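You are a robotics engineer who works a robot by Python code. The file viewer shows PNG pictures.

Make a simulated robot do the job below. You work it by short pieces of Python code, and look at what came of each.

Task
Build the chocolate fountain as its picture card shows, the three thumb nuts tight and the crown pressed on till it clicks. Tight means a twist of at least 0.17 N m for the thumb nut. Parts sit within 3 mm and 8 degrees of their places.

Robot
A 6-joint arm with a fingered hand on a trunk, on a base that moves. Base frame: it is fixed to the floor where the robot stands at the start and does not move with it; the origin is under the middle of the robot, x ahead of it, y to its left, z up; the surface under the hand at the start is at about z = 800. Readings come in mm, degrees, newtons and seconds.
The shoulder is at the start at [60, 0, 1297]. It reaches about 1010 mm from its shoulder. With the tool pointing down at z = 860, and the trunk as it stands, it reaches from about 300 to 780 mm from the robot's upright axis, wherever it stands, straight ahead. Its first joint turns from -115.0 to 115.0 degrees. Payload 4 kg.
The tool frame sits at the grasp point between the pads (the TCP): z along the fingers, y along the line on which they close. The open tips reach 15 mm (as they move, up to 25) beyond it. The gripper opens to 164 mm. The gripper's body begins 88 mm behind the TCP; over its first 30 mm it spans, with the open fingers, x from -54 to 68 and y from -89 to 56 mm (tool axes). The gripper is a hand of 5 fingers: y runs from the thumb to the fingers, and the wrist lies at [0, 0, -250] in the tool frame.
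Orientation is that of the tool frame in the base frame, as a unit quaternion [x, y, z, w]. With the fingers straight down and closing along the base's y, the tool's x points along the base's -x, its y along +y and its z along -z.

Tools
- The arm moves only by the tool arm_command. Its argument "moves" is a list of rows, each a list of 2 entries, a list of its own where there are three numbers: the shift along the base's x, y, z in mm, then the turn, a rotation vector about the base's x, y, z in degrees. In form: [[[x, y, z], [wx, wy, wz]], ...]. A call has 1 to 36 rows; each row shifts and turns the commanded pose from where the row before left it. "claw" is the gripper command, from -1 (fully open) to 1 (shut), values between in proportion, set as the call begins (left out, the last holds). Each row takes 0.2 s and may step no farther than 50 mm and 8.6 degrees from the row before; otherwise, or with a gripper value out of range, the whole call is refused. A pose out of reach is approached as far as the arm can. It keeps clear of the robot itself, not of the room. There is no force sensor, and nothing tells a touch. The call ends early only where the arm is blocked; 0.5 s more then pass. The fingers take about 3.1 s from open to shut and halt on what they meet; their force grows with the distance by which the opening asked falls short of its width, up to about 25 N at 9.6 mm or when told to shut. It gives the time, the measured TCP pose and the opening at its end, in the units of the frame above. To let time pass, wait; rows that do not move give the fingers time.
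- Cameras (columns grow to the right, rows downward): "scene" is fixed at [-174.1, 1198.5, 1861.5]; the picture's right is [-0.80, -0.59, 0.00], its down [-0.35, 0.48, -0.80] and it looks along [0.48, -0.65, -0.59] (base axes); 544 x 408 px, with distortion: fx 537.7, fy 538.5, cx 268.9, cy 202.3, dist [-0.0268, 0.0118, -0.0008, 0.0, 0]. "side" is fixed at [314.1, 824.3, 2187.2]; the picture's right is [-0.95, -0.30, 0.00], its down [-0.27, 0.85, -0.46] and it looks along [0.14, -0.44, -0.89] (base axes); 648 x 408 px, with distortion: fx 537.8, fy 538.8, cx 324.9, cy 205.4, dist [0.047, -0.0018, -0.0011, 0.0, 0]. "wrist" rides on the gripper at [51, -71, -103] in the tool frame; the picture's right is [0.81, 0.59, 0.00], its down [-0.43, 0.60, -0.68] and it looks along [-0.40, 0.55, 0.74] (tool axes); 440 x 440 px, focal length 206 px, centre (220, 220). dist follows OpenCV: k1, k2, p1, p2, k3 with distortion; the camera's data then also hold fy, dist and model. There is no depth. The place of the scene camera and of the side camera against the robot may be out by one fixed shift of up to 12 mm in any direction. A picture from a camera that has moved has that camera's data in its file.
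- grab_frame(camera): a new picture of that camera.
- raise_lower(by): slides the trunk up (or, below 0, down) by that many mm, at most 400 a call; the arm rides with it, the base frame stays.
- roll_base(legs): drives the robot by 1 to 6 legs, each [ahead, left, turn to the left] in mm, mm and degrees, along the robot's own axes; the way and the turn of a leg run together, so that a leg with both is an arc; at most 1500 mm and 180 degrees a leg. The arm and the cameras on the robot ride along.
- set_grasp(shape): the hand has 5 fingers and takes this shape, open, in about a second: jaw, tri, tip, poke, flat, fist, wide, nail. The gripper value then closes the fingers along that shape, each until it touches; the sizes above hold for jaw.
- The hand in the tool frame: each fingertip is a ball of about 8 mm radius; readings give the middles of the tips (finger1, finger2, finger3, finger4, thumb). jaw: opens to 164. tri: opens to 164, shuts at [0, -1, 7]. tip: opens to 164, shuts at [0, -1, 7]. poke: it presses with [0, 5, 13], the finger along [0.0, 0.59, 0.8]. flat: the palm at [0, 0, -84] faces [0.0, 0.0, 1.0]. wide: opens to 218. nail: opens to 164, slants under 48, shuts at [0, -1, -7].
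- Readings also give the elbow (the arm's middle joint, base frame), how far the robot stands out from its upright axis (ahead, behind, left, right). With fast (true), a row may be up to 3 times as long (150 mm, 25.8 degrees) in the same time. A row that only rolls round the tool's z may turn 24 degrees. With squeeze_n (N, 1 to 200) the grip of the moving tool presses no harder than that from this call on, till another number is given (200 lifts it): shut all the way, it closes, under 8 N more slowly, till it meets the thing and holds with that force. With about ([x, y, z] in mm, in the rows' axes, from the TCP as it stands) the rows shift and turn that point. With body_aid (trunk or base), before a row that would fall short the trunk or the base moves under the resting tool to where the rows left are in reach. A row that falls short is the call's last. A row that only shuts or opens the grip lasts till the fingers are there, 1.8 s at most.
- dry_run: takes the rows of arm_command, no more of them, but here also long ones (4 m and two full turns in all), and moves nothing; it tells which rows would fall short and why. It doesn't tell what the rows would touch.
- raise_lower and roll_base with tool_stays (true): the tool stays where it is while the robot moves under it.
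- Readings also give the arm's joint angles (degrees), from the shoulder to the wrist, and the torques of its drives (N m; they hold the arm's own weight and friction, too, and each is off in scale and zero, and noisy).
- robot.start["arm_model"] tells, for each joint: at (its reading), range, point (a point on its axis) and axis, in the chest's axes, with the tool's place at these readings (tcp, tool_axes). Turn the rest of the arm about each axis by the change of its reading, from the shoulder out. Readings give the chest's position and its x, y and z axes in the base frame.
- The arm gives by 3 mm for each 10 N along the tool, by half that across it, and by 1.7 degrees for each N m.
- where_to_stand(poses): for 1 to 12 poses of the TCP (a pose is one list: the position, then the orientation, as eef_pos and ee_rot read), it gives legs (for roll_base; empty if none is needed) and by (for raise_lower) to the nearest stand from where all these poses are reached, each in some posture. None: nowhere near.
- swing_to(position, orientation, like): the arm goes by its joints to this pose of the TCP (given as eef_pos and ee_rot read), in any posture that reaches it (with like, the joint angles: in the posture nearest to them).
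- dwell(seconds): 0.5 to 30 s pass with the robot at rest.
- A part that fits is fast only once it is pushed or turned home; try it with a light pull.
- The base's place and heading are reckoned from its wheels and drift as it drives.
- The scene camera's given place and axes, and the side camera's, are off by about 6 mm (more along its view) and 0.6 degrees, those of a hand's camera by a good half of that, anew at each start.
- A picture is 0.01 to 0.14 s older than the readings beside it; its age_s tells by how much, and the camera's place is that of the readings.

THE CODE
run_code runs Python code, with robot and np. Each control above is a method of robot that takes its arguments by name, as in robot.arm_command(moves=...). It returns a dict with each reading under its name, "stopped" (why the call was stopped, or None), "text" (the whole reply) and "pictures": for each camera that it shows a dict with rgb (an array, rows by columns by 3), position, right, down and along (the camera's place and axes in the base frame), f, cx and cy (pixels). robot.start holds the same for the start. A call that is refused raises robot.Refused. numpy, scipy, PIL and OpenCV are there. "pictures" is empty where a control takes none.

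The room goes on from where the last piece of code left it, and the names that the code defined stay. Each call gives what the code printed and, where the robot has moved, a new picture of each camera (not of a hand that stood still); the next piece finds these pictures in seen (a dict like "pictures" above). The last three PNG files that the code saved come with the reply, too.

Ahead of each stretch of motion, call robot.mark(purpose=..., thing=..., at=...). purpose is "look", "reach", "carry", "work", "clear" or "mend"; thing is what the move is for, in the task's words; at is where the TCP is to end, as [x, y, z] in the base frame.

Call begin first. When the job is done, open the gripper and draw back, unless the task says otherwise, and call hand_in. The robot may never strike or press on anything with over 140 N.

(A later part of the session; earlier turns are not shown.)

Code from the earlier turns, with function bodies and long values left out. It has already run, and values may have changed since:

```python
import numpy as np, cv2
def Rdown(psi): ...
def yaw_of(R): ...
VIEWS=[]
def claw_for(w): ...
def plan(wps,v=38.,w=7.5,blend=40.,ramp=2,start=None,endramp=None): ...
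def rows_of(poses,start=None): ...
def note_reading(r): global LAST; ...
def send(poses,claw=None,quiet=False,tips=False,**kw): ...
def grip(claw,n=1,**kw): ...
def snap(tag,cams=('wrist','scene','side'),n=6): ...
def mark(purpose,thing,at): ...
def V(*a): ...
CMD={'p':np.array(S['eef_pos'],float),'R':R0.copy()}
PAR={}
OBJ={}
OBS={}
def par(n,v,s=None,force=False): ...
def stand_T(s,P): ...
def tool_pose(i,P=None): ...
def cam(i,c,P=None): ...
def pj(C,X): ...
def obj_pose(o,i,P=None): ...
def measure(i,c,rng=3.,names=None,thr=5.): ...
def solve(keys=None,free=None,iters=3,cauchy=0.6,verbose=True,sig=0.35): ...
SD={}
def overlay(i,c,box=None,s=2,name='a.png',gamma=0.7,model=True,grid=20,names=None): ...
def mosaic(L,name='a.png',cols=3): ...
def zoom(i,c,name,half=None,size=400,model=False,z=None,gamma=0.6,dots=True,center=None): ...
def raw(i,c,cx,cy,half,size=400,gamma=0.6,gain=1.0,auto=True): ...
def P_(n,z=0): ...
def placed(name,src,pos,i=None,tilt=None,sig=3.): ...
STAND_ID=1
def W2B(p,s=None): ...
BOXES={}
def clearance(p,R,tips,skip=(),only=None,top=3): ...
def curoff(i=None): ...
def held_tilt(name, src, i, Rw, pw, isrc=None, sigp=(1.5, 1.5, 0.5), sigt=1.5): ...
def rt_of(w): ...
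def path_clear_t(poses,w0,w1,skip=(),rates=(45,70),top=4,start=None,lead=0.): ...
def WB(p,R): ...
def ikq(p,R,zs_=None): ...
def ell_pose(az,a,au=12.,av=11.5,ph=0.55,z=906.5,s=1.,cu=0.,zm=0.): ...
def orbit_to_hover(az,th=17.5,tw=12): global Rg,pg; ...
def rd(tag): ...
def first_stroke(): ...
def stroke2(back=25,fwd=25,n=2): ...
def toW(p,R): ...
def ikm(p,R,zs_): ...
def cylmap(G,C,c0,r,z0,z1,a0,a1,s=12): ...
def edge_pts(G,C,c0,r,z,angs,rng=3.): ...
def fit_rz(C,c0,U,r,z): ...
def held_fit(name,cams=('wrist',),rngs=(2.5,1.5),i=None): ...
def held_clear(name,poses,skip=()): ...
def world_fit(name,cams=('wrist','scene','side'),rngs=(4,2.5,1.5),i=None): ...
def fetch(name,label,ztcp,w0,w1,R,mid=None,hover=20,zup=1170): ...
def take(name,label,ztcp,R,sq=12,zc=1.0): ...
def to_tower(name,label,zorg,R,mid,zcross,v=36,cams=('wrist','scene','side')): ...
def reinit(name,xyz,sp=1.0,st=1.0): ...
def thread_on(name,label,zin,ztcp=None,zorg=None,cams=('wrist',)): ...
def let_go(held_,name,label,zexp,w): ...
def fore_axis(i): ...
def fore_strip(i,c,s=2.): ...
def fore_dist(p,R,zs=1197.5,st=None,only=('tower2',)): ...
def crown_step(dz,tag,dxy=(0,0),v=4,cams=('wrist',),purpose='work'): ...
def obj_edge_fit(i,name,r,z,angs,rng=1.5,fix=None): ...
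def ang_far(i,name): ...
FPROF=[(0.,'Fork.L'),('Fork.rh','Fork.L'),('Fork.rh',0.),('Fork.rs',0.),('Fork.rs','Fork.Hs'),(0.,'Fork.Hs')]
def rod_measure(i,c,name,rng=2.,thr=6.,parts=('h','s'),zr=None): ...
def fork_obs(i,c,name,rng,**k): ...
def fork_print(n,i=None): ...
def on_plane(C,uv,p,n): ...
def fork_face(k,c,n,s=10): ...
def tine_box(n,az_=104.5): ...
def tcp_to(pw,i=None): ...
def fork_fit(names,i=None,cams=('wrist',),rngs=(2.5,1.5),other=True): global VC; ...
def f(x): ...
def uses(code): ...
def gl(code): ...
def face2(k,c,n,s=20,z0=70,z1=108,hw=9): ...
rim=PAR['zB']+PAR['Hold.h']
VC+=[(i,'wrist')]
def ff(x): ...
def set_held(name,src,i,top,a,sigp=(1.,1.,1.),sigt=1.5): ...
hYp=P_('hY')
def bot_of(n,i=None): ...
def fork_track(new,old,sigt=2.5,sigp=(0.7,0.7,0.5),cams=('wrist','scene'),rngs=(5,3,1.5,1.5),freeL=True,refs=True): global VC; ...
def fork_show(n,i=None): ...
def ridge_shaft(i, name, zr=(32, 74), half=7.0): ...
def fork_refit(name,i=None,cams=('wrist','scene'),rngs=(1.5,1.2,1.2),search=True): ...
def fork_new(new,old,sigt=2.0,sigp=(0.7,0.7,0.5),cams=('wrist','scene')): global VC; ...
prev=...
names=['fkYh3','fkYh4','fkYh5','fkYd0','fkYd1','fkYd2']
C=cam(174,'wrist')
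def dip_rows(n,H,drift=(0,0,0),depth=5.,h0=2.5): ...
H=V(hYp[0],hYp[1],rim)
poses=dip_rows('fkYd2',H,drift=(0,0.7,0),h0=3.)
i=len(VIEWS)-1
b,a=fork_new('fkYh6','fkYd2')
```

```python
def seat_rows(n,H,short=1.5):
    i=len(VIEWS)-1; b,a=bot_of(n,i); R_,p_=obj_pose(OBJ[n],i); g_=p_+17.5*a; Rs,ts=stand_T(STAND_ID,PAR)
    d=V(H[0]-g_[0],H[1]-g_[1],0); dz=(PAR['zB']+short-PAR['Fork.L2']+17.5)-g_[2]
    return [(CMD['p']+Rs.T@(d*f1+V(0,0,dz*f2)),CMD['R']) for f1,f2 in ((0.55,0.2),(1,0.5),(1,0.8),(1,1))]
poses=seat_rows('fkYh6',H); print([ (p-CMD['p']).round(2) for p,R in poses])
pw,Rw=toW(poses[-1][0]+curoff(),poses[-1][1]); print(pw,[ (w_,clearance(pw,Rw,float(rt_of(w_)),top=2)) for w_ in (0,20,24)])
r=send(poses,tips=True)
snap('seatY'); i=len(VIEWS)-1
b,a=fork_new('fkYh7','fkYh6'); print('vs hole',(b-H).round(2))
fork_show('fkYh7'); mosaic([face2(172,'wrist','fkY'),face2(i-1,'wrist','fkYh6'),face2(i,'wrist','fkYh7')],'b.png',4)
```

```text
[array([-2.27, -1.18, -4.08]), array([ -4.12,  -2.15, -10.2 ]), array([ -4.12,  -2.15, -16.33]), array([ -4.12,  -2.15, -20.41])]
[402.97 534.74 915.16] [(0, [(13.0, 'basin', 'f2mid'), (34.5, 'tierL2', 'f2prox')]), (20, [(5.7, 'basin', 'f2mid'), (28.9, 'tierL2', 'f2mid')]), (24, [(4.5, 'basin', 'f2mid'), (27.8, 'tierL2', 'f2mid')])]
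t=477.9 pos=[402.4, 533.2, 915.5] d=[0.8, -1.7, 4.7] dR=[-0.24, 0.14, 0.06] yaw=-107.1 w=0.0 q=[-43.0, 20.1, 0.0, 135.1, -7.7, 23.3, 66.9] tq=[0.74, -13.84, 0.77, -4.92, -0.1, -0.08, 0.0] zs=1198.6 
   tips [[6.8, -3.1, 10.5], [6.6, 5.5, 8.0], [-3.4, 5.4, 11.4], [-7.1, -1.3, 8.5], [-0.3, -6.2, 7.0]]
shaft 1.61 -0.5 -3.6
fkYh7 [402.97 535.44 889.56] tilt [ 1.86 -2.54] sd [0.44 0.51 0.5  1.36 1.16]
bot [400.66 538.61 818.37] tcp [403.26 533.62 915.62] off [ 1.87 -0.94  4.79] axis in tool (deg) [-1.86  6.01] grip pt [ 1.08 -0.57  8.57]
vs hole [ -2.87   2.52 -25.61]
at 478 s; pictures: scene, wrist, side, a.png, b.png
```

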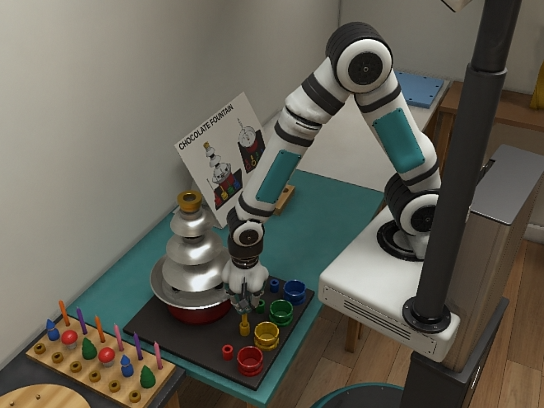

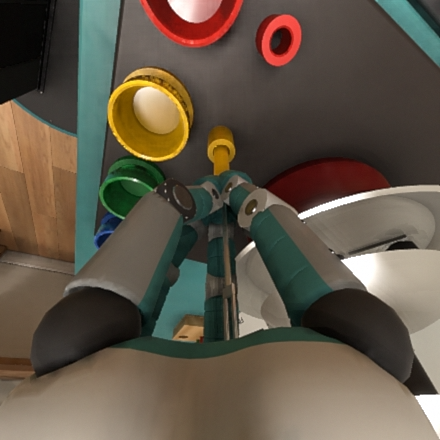

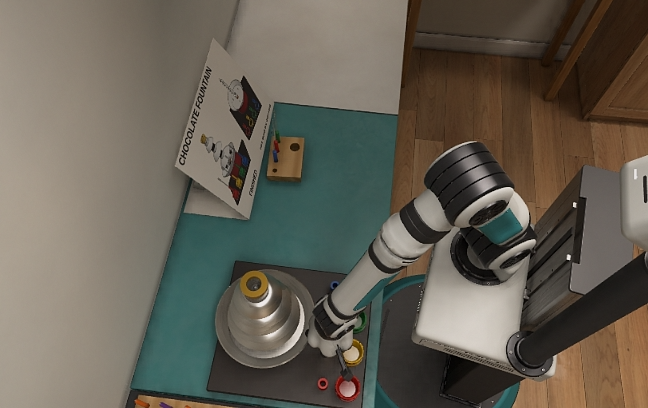

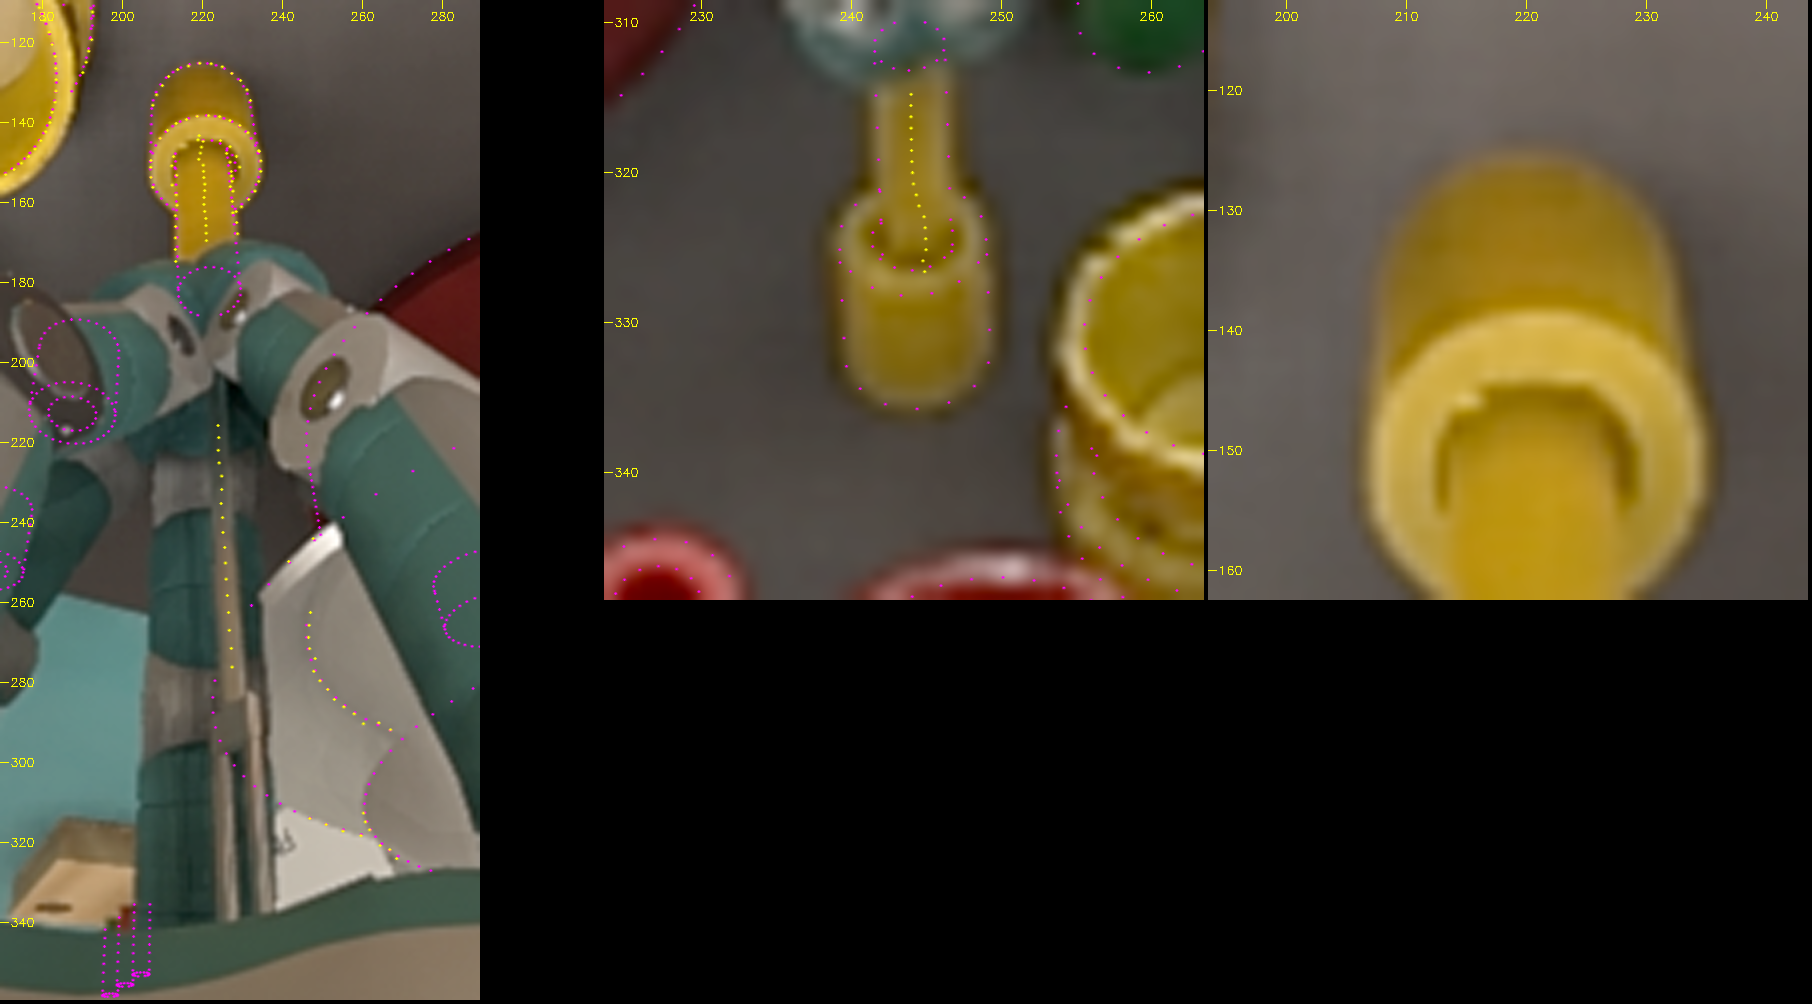

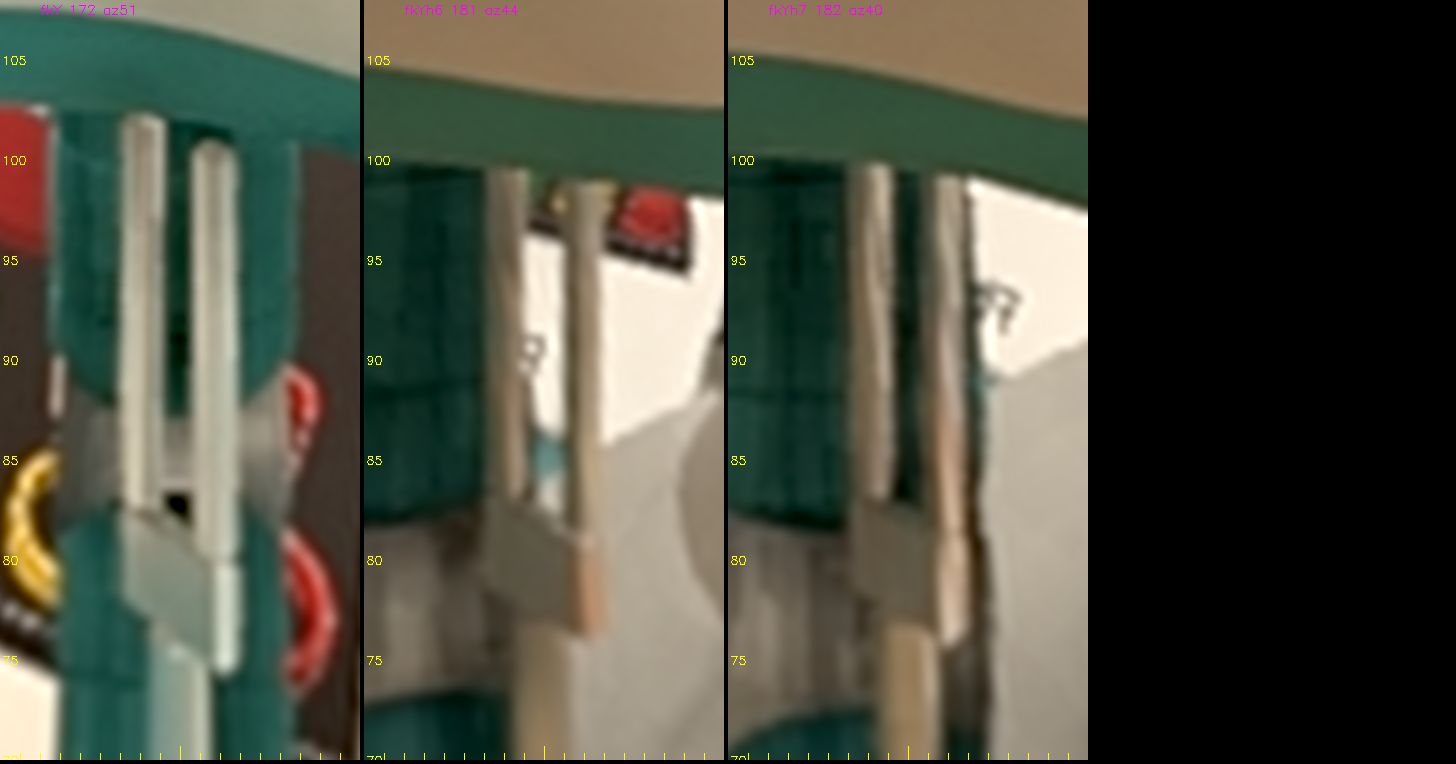

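```python
mark('clear','yellow fork',W2B(V(H[0],H[1],1025)))
r=grip(claw_for(19),1,squeeze_n=25)
snap('relY'); i=len(VIEWS)-1
def fork_placed(name,src,H):
    global VC
    i=len(VIEWS)-1
    placed(name,src,[H[0],H[1],PAR['zB']-PAR['Fork.L2']],tilt=1.5,sig=1.5); OBJ[name]['prof']=FPROF; OBJ[name]['edges']=[2]; OBJ[name].pop('force',None)
    if (i,'wrist') not in VC: VC+=[(i,'wrist')]
    for rng in (3,2,1.5):
        measure(i,'wrist',rng); OBS.pop((i,'wrist',name),None); solve([kk for kk in OBS if kk[0]==i],free=lambda n:n.split('.')[0]==f'v{i}',verbose=False)
    fork_fit([name],cams=('wrist','scene'),rngs=(4,2.5,1.5,1.5),other=False)
fork_placed('fkY2','fkYh7',H)
mosaic([overlay(i,'wrist',(170,110,290,360),4,None,0.7,True,20),zoom(i,'scene','fkY2',half=30,size=600,model=True,z=0),face2(i,'wrist','fkY2')],'a.png',3)
```

```text
t=479.3 pos=[402.4, 533.2, 915.4] d=[0.8, -1.7, 4.6] dR=[-0.24, 0.14, 0.06] yaw=-107.1 w=18.8 q=[-43.0, 20.1, 0.0, 135.1, -7.7, 23.3, 66.9] tq=[1.03, -14.57, 0.5, -5.39, 0.03, -0.05, 0.03] zs=1198.6 
   tips [[17.5, -4.8, 7.4], [10.0, 13.7, 5.8], [-10.3, 14.1, 7.0], [-16.5, -5.4, 5.9], [0.7, -18.2, 6.9]]
fkY2 [402.61 537.36 887.41] tilt [ 0.32 -0.47] sd [0.54 0.62 1.22 1.03 0.9 ]
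tcp [403.13 533.7  915.32] off [ 1.74 -0.86  4.49]
at 479 s; pictures: scene, wrist, side, a.png
```

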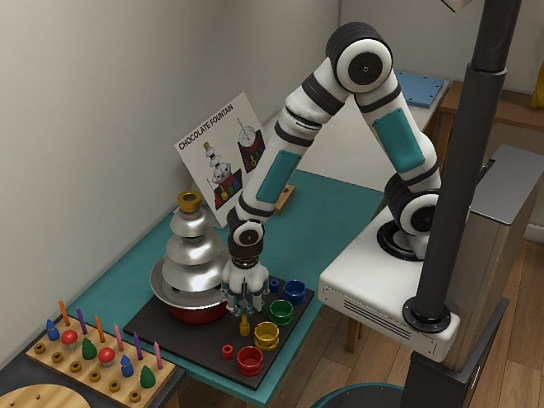

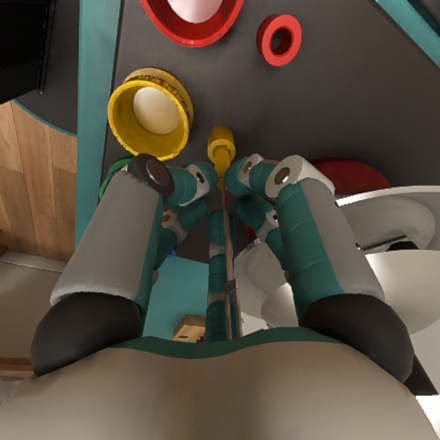

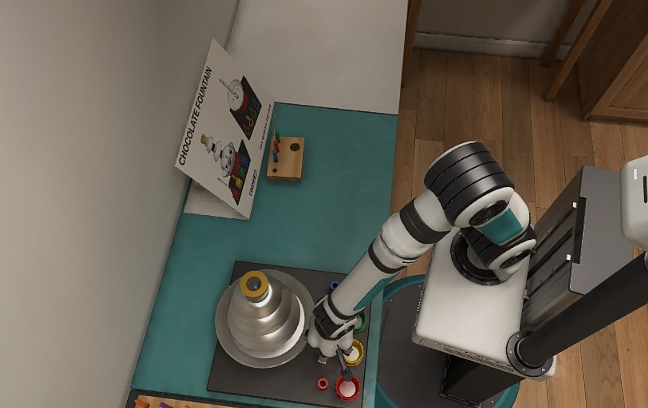

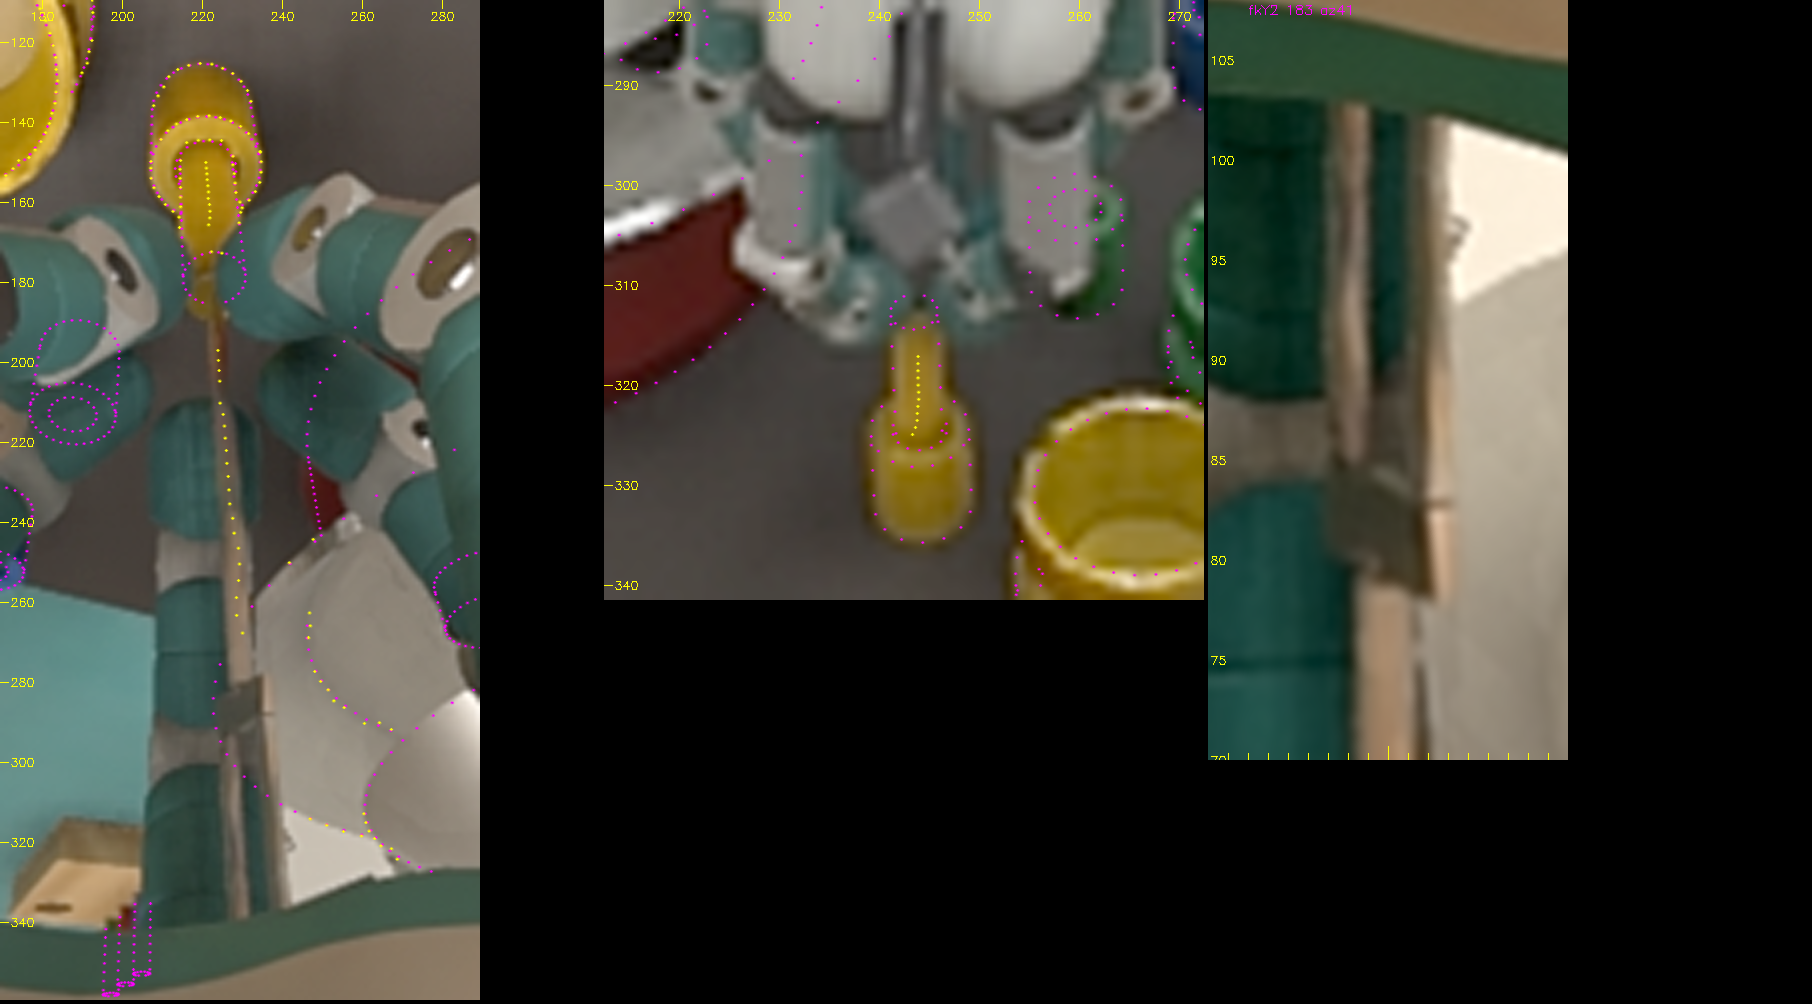

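```python
i=len(VIEWS)-1
for kk in [kk for kk in OBS if kk[2]=='fkY2']: del OBS[kk]
for q,v_,s_ in zip('xyzab',(H[0],H[1],891.,0,0),(0.7,0.7,2,0.7,0.7)): par(f'fkY2.{q}',v_,s_,force=True)
tine_box('fkY2',100.)
print([k for k in BOXES])
RG=Rdown(-57.5)
pG=P_('fkG'); pa,Ra=WB(V(pG[0],pG[1],1005),RG); pa=pa-V(1.8,-0.8,4.3)
up=tcp_to(V(H[0],H[1],1024))
wps=[(tcp_to(V(H[0],H[1]-0.3,935)),CMD['R'],5),(up+V(0,0,22),CMD['R'],24),(V(455,330,1052),Rdown(-92),100),(pa+V(-30,35,42),Ra,50),(pa,Ra)]
poses=plan(wps,v=42,w=7.5,ramp=3,endramp=3)
for p,R in poses: print(p.round(1), round(yaw_of(R),1))
def poses_off(poses,o_): return [(p+o_,R) for p,R in poses]
def check(poses,w0,w1,skip=(),o_=None,top=6):
    o_=curoff() if o_ is None else o_
    return path_clear_t(poses_off(poses,o_),w0,w1,skip=skip,start=(CMD['p']+o_,CMD['R']),top=top)
print(check(poses,19,24))
print(robot.dry_run(moves=rows_of(poses))['text'])
```

```text
['table', 'foot0', 'foot1', 'foot2', 'board', 'block', 'card', 'wall', 'candles', 't_fkB', 't_fkR', 't_fkG', 't_fkY']
[401.8 536.  921.1] -107.2
[402.  537.  941.8] -107.2
[402.  537.1 972.8] -107.2
[ 402.   537.2 1014.3] -107.2
[ 407.6  515.3 1042.6] -105.6
[ 417.9  475.2 1044.6] -102.6
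[ 428.1  435.1 1046.7] -99.7
[ 439.4  395.3 1048.5] -96.7
[ 454.1  356.6 1049.8] -93.8
[ 472.1  319.3 1050.4] -90.5
[ 493.3  283.8 1050.3] -86.8
[ 517.5  250.2 1049.6] -83.2
[ 543.   217.6 1048.6] -79.6
[ 568.6  185.  1047.7] -76.0
[ 594.1  152.4 1046.7] -72.4
[ 619.7  119.9 1045.7] -68.7
[ 645.2   87.3 1044.7] -65.1
[ 670.7   54.7 1043.7] -61.5
[ 696.1   22.8 1036.8] -57.7
[ 713.2    2.1 1021.6] -57.7
[ 723.2   -9.5 1007.7] -57.7
[ 728.1  -15.3 1000.7] -57.7
[(5.8, 't_fkY', 'f1dist', 2, 24), (7.2, 'fkY2', 'f1dist', 0, 24), (11.4, 'basin', 'f2dist', 0, 24), (15.8, 't_fkG', 'f4dist', 21, 24), (17.4, 't_fkR', 'f2dist', 21, 24), (31.4, 'tierL2', 'f2mid', 0, 24)]
every row is in reach
fingertips at the last pose, as now bent (base frame): [[714.0, -4.0, 997.0], [734.0, 0.0, 998.0], [745.0, -17.0, 997.0], [733.0, -33.0, 998.0], [713.0, -26.0, 997.0]]
at 479 s; pictures: scene, wrist, side
```

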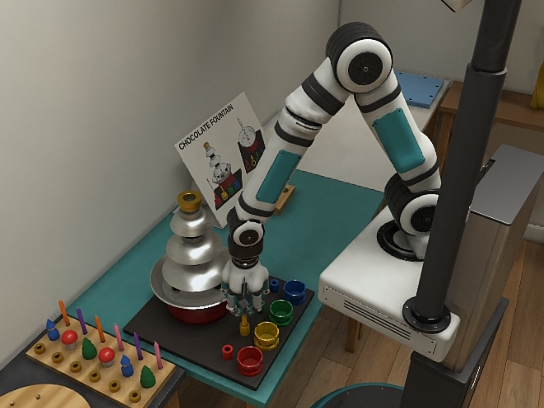

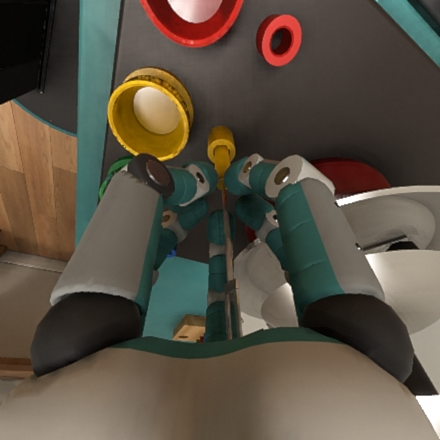

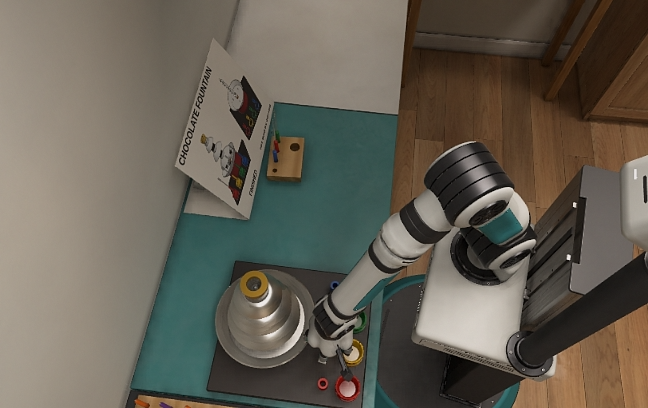

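```python
poses=plan([(tcp_to(V(H[0],H[1]-0.3,935)),CMD['R'],5),(up,CMD['R'])],v=36,ramp=2,endramp=1)
print([p.round(1) for p,R in poses])
r=send(poses,claw_for(24),tips=True)
snap('upY'); i=len(VIEWS)-1
VC+=[(i,'wrist')]
for rng in (3,2,1.5):
    measure(i,'wrist',rng); OBS.pop((i,'wrist','fkY2'),None); solve([kk for kk in OBS if kk[0]==i],free=lambda n:n.split('.')[0]==f'v{i}',verbose=False)
fork_fit(['fkY2'],cams=('wrist','scene'),rngs=(2.5,1.5,1.5),other=False)
mosaic([overlay(i,'wrist',(190,100,250,200),8,None,0.7,True,20),zoom(i,'scene','fkY2',half=40,size=800,model=True,z=20),face2(i,'wrist','fkY2')],'a.png',3)
```

```text
[array([401.8, 536. , 921.1]), array([402. , 537. , 941.8]), array([402. , 537.1, 972.9]), array([ 402. ,  537.2, 1004. ]), array([ 402. ,  537.3, 1019.5])]
t=480.8 pos=[403.3, 536.6, 1023.7] d=[1.3, -0.7, 4.2] dR=[-0.24, 0.14, 0.06] yaw=-107.1 w=22.8 q=[-43.4, 4.0, 0.0, 133.7, -4.7, 40.6, 63.7] tq=[1.29, -11.84, 0.98, -7.12, -0.05, 0.0, -0.11] zs=1198.6 
   tips [[18.8, -6.4, 7.3], [11.0, 15.9, 6.3], [-11.0, 15.8, 6.3], [-18.7, -6.0, 6.3], [-0.1, -19.7, 6.3]]
fkY2 [403.29 536.23 890.89] tilt [-0.11 -0.04] sd [0.35 0.41 1.36 0.54 0.46]
tcp [ 403.02  536.82 1024.68] off [ 1.24 -0.13  5.18]
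at 481 s; pictures: scene, wrist, side
```

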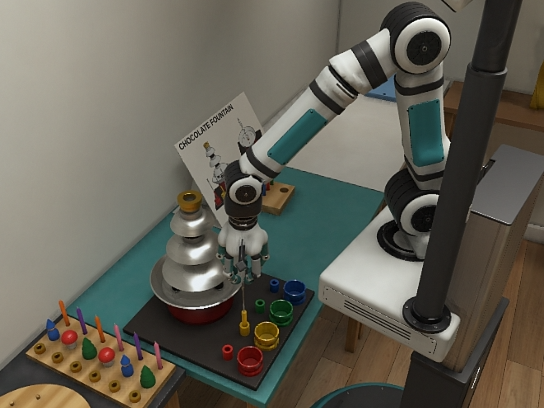

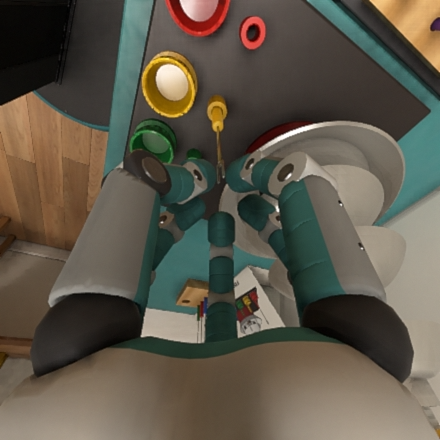

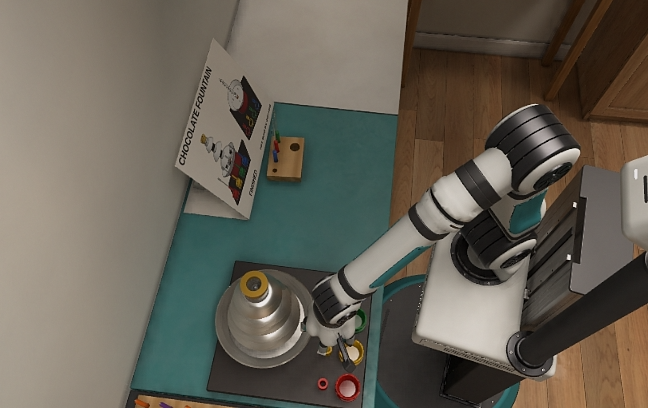

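```python
OFFB=V(1.9,-0.5,4.7)
def pick_path(name,Rw,via,h=25.7,lead=125):
    R_,p_=obj_pose(OBJ[name],len(VIEWS)-1); g_=p_+h*R_[:,2]
    pg,Rg=WB(g_,Rw); pg=pg-OFFB
    return via+[(pg+V(0,0,lead+35),Rg,35),(pg,Rg)],pg
wps,pg=pick_path('fkG',RG,[(V(455,340,1050),Rdown(-92),100)])
poses=plan(wps,v=38,w=7.5,ramp=2,endramp=5)
for p,R in poses: print(p.round(1), round(yaw_of(R),1))
print(check(poses,24,24,o_=V(1.6,-0.4,4.7)))
print(robot.dry_run(moves=rows_of(poses))['text'])
mosaic([overlay(i,'wrist',(190,100,250,200),8,None,0.7,True,20),zoom(i,'scene','fkY2',half=40,size=800,model=True,z=20),face2(i,'wrist','fkY2')],'b.png',3)
```

```text
[ 405.2  525.5 1021.3] -106.3
[ 411.5  501.8 1025. ] -104.4
[ 421.1  466.3 1030.5] -101.7
[ 430.6  430.8 1036. ] -99.0
[ 441.8  395.8 1040.9] -96.2
[ 455.6  361.5 1045. ] -93.5
[ 472.   328.3 1048.1] -90.6
[ 490.8  296.4 1050.3] -87.7
[ 512.   265.9 1051.6] -84.8
[ 534.6  236.4 1052.2] -82.0
[ 557.2  206.9 1052.9] -79.2
[ 579.8  177.5 1053.5] -76.3
[ 602.4  148.  1054.1] -73.5
[ 625.1  118.6 1054.7] -70.6
[ 647.7   89.1 1055.4] -67.8
[ 670.3   59.6 1056. ] -64.9
[ 693.    30.2 1056.6] -62.1
[ 715.5    0.8 1055.4] -59.1
[ 728.   -15.5 1027.7] -57.7
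[728.2 -15.7 990.5] -57.7
[728.2 -15.7 959.5] -57.7
[728.2 -15.7 934.8] -57.7
[728.2 -15.7 916.2] -57.7
[728.2 -15.7 903.8] -57.7
[728.2 -15.7 897.6] -57.7
[(5.5, 't_fkG', 'f4dist', 20, 24), (6.7, 't_fkR', 'f2dist', 20, 24), (8.1, 'fkG', 'f3dist', 21, 24), (9.0, 'fkR', 'f2dist', 23, 24), (16.8, 't_fkB', 'palm', 24, 24), (17.5, 't_fkY', 'f1dist', 0, 24)]
every row is in reach
fingertips at the last pose, as now bent (base frame): [[713.0, -4.0, 894.0], [736.0, 1.0, 895.0], [747.0, -17.0, 894.0], [733.0, -36.0, 894.0], [711.0, -27.0, 894.0]]
at 481 s; pictures: scene, wrist, side
```

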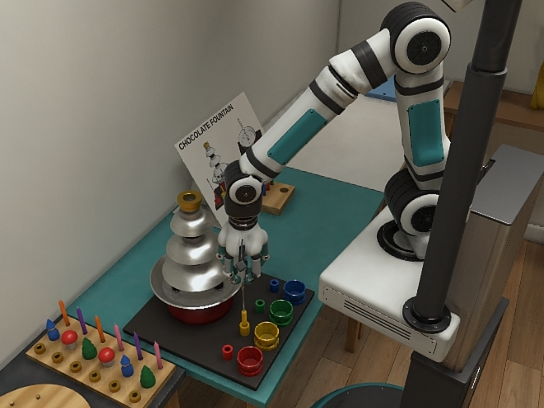

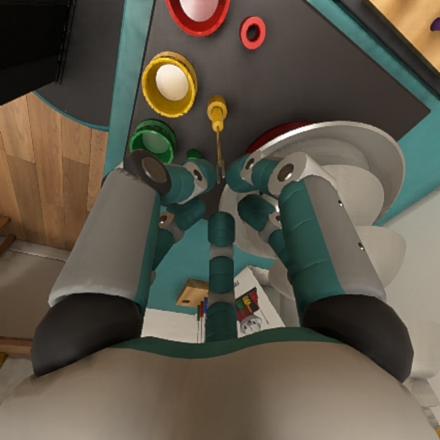

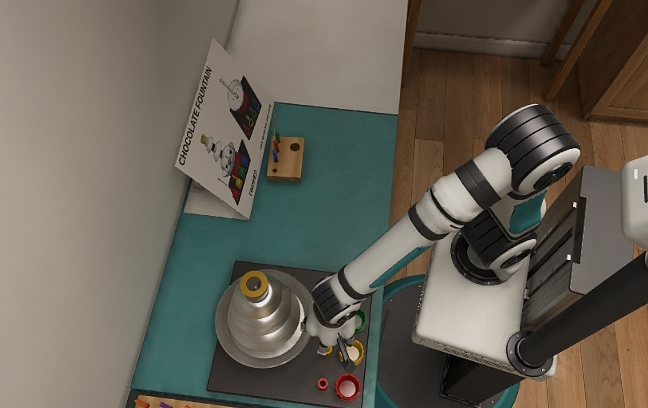

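```python
def pick_poses(name,Rw,via,h=25.7,v=42):
    R_,p_=obj_pose(OBJ[name],len(VIEWS)-1); g_=p_+h*R_[:,2]
    pg,Rg=WB(g_,Rw); pg=pg-OFFB; top=pg+V(0,0,112)
    back=via[-1][0]-top; back[2]=0; back=back/np.linalg.norm(back)
    P1=plan(via+[(top+back*22+V(0,0,30),Rg,40),(top,Rg)],v=v,w=7.5,ramp=2,endramp=2)
    P2=[(top+V(0,0,-z_),Rg) for z_ in (14,34,57,79,96,107,112)]
    return P1+P2,pg
poses,pg=pick_poses('fkG',RG,[(V(455,340,1040),Rdown(-92),100)])
print([p.round(0).tolist() for p,R in poses[-13:]])
print(check(poses,24,24,o_=V(1.6,-0.4,4.7)))
mark('reach','green fork',pg+OFFB)
r=send(poses,tips=True)
snap('atG'); i=len(VIEWS)-1
VC+=[(i,'wrist')]
FN=['fkB','fkR','fkG']
def at_fork(name):
    i=len(VIEWS)-1
    for rng in (4,2.5):
        for n in FN: fork_obs(i,'wrist',n,rng)
        solve([kk for kk in OBS if kk[0]==i],free=lambda n:n.split('.')[0]==f'v{i}',verbose=False)
    fork_fit(FN,rngs=(2,1.5),other=False)
    Rt,pt=tool_pose(i); R_,p_=obj_pose(OBJ[name],i)
    for z in (18,102): print(z, (Rt.T@(p_+z*R_[:,2]-pt)).round(2))
    mosaic([overlay(i,'wrist',(120,100,320,360),3,None,0.7,True,20),face2(i,'wrist',name)],'a.png',2)
at_fork('fkG')
```

```text
[[634.0, 107.0, 1040.0], [659.0, 74.0, 1040.0], [685.0, 41.0, 1040.0], [710.0, 8.0, 1036.0], [723.0, -9.0, 1021.0], [728.0, -16.0, 1010.0], [728.0, -16.0, 996.0], [728.0, -16.0, 976.0], [728.0, -16.0, 953.0], [728.0, -16.0, 931.0], [728.0, -16.0, 914.0], [728.0, -16.0, 903.0], [728.0, -16.0, 898.0]]
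[(5.5, 't_fkG', 'f4dist', 19, 24), (6.7, 't_fkR', 'f2dist', 19, 24), (8.1, 'fkG', 'f3dist', 20, 24), (9.0, 'fkR', 'f2dist', 23, 24), (16.8, 't_fkB', 'palm', 24, 24), (17.0, 't_fkY', 'f1dist', 0, 24)]
t=486.8 pos=[727.0, -17.1, 900.6] d=[-1.2, -1.4, 3.0] dR=[-0.06, -0.1, 0.02] yaw=-57.6 w=22.9 q=[26.7, 58.5, 0.0, 66.0, -0.1, 55.3, -59.2] tq=[0.24, -28.49, 0.3, -8.97, -0.08, 0.09, 0.03] zs=1197.4 
   tips [[18.8, -6.4, 7.3], [11.0, 15.9, 6.3], [-11.0, 15.8, 6.3], [-18.7, -6.0, 6.3], [-0.1, -19.7, 6.3]]
fkB [714.22  50.66 876.97] tilt [-0.05  0.16] sd [0.08 0.08 0.38 0.16 0.15]
fkR [722.71  17.41 876.5 ] tilt [-0.04  0.29] sd [0.07 0.06 0.5  0.09 0.09]
fkG [731.24 -15.53 876.58] tilt [ 0.25 -0.09] sd [0.07 0.04 0.16 0.07 0.13]
tcp [729.67 -16.   900.6 ] off [ 0.22 -0.9   2.97]
18 [-0.5   1.62  6.03]
102 [ -0.93   1.9  -77.97]
at 487 s; pictures: scene, wrist, side, a.png
```

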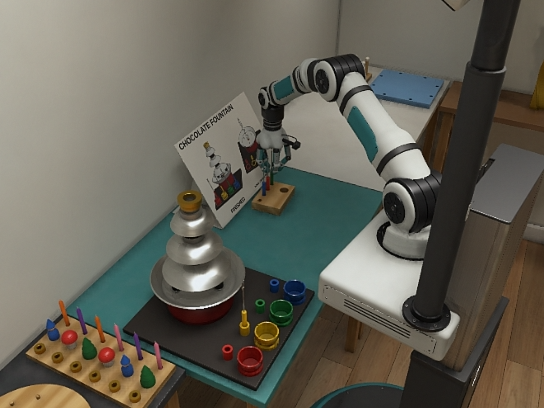

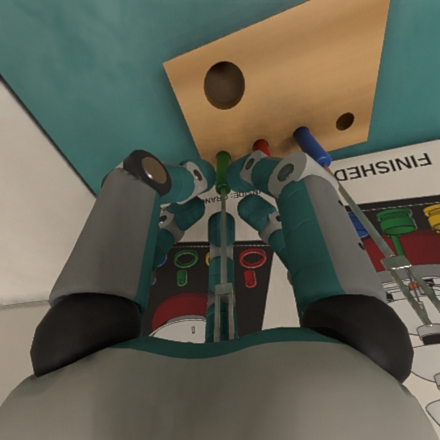

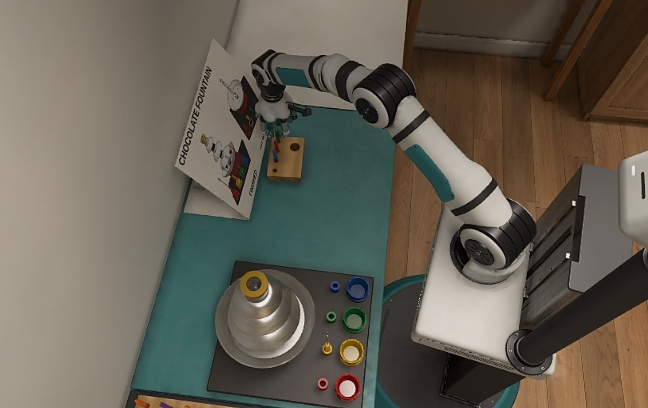

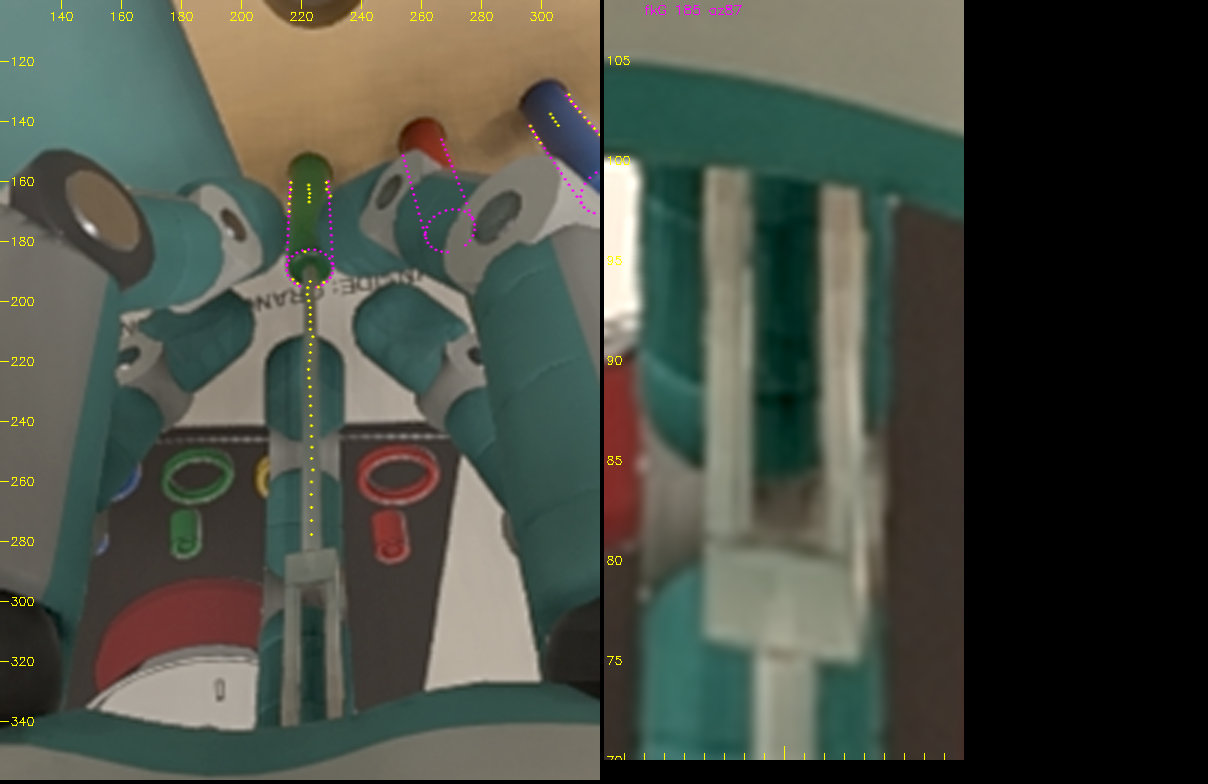

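```python
def fork_grip(name,newname,h=25.7,sq=3):
    i=len(VIEWS)-1; R_,p_=obj_pose(OBJ[name],i); tg=tcp_to(p_+h*R_[:,2]); d=tg-CMD['p']; print('shift',d.round(2))
    P=[(tg,CMD['R'])]*2 if np.linalg.norm(d)>1.0 else [(CMD['p'],CMD['R'])]
    r=send(P,1.0,tips=True,squeeze_n=sq)
    snap('grip'+name); i=len(VIEWS)-1
    held_tilt(newname,name,i,R_,p_,sigp=(1.5,1.5,0.7),sigt=1.5); BOXES.pop('t_'+name[:3],None); FN.remove(name)
    mosaic([overlay(i,'wrist',(120,100,320,360),3,None,0.7,True,20),face2(i,'wrist',newname)],'a.png',2)
    return r
r=fork_grip('fkG','fkGh')
```

```text
shift [1.68 0.42 1.68]
t=487.7 pos=[728.8, -15.6, 902.7] d=[-1.0, -0.4, 3.4] dR=[-0.06, -0.1, 0.02] yaw=-57.6 w=0.0 q=[26.5, 58.4, 0.0, 65.8, -0.1, 55.5, -59.0] tq=[1.06, -28.05, 0.53, -8.83, 0.01, -0.03, 0.01] zs=1197.4 
   tips [[11.6, -3.9, 9.5], [7.6, 9.4, 7.8], [-5.9, 8.6, 9.1], [-12.2, -4.4, 7.8], [-0.3, -8.5, 8.6]]
at 488 s; pictures: scene, wrist, side, a.png
```

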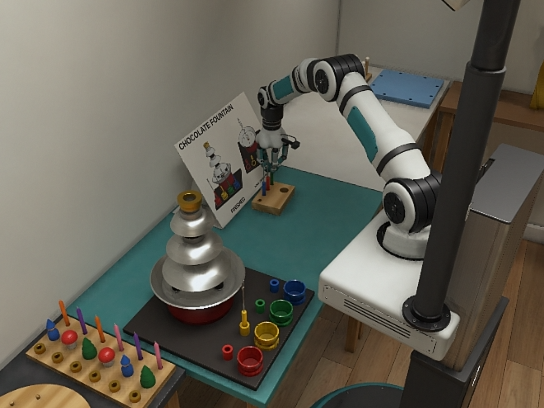

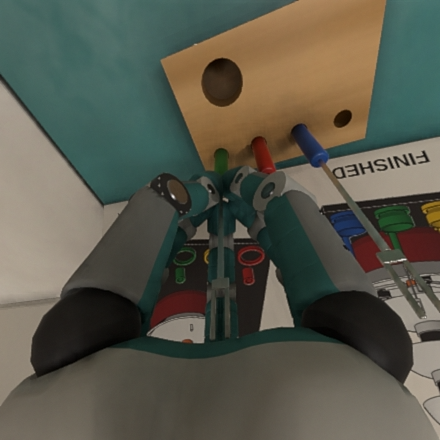

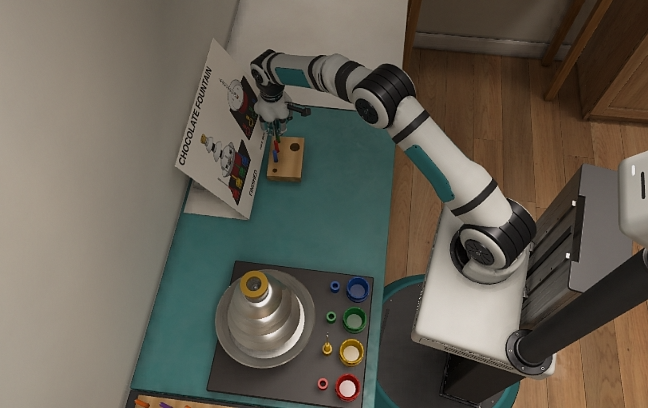

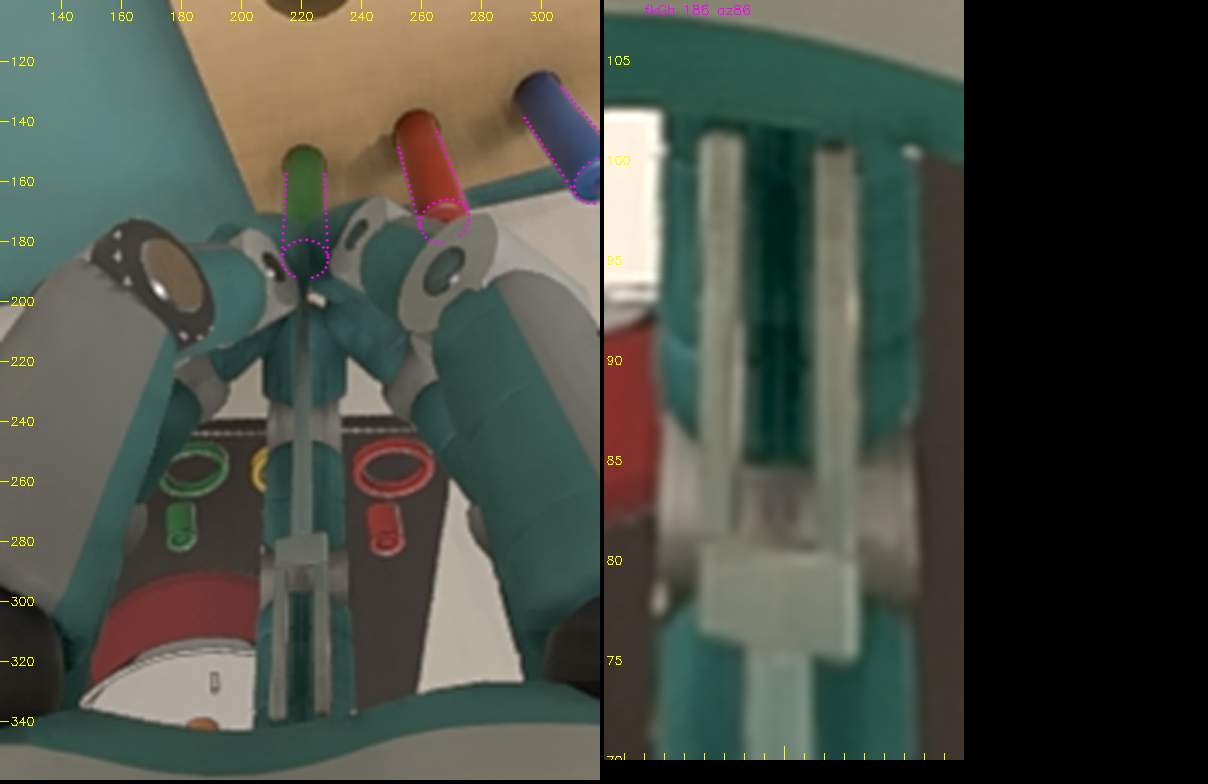

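```python
r=robot.dwell(seconds=0.7); note_reading(r); print(r['t'],r['fingertips'],r['grip_width'])
snap('gripG2'); i=len(VIEWS)-1
mosaic([overlay(i,'wrist',(120,100,320,360),3,None,0.7,True,20),face2(i,'wrist','fkGh')],'a.png',2)
hGp=P_('hG'); HG=V(hGp[0],hGp[1],rim)
for psi in (-50,-56,-62,-68,-74,-134):
    pw=V(HG[0],HG[1],917); print(psi,[ (w_,clearance(pw,Rdown(psi),float(rt_of(w_)),top=2)) for w_ in (0,19,24)],ikq(pw,Rdown(psi)))
```

```text
488.4 [[7.1, -3.8, 10.8], [6.7, 9.7, 8.1], [-4.7, 7.8, 11.2], [-11.3, -2.9, 9.8], [0.2, -7.7, 7.8]] 0.0
-50 [(0, [(12.1, 'basin', 'f3mid'), (27.8, 't_fkY', 'palm')]), (19, [(5.0, 'basin', 'f3mid'), (25.4, 'tierL2', 'f3mid')]), (24, [(3.4, 'basin', 'f3mid'), (24.0, 'tierL2', 'f3mid')])] [-29.0, 17.0, 0.0, 139.0, -0.0, 23.0, -11.0]
-56 [(0, [(13.1, 'basin', 'f3mid'), (27.8, 't_fkY', 'palm')]), (19, [(6.2, 'basin', 'f3mid'), (27.8, 't_fkY', 'palm')]), (24, [(4.7, 'basin', 'f3mid'), (26.6, 'tierL2', 'f3mid')])] [-29.0, 17.0, 0.0, 139.0, -0.0, 23.0, -5.0]
-62 [(0, [(14.3, 'basin', 'f3mid'), (27.8, 't_fkY', 'palm')]), (19, [(7.9, 'basin', 'f3mid'), (27.8, 't_fkY', 'palm')]), (24, [(6.4, 'basin', 'f3mid'), (27.8, 't_fkY', 'palm')])] [-29.0, 17.0, 0.0, 139.0, -0.0, 23.0, 1.0]
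-68 [(0, [(14.4, 'basin', 'f2mid'), (27.8, 't_fkY', 'palm')]), (19, [(7.9, 'basin', 'f2mid'), (27.8, 't_fkY', 'palm')]), (24, [(6.4, 'basin', 'f2mid'), (27.8, 't_fkY', 'palm')])] [-29.0, 17.0, 0.0, 139.0, -0.0, 23.0, 7.0]
-74 [(0, [(13.2, 'basin', 'f2mid'), (27.8, 't_fkY', 'palm')]), (19, [(6.3, 'basin', 'f2mid'), (27.8, 't_fkY', 'f1prox')]), (24, [(4.8, 'basin', 'f2mid'), (26.9, 'tierL2', 'f2mid')])] [-29.0, 17.0, 0.0, 139.0, -0.0, 23.0, 13.0]
-134 [(0, [(14.3, 'basin', 'f2mid'), (23.5, 't_fkY', 'cam')]), (19, [(7.9, 'basin', 'f2mid'), (23.5, 't_fkY', 'cam')]), (24, [(6.4, 'basin', 'f2mid'), (23.5, 't_fkY', 'cam')])] [-29.0, 17.0, 0.0, 139.0, -0.0, 23.0, 73.0]
at 488 s; pictures: scene, wrist, side, a.png
```

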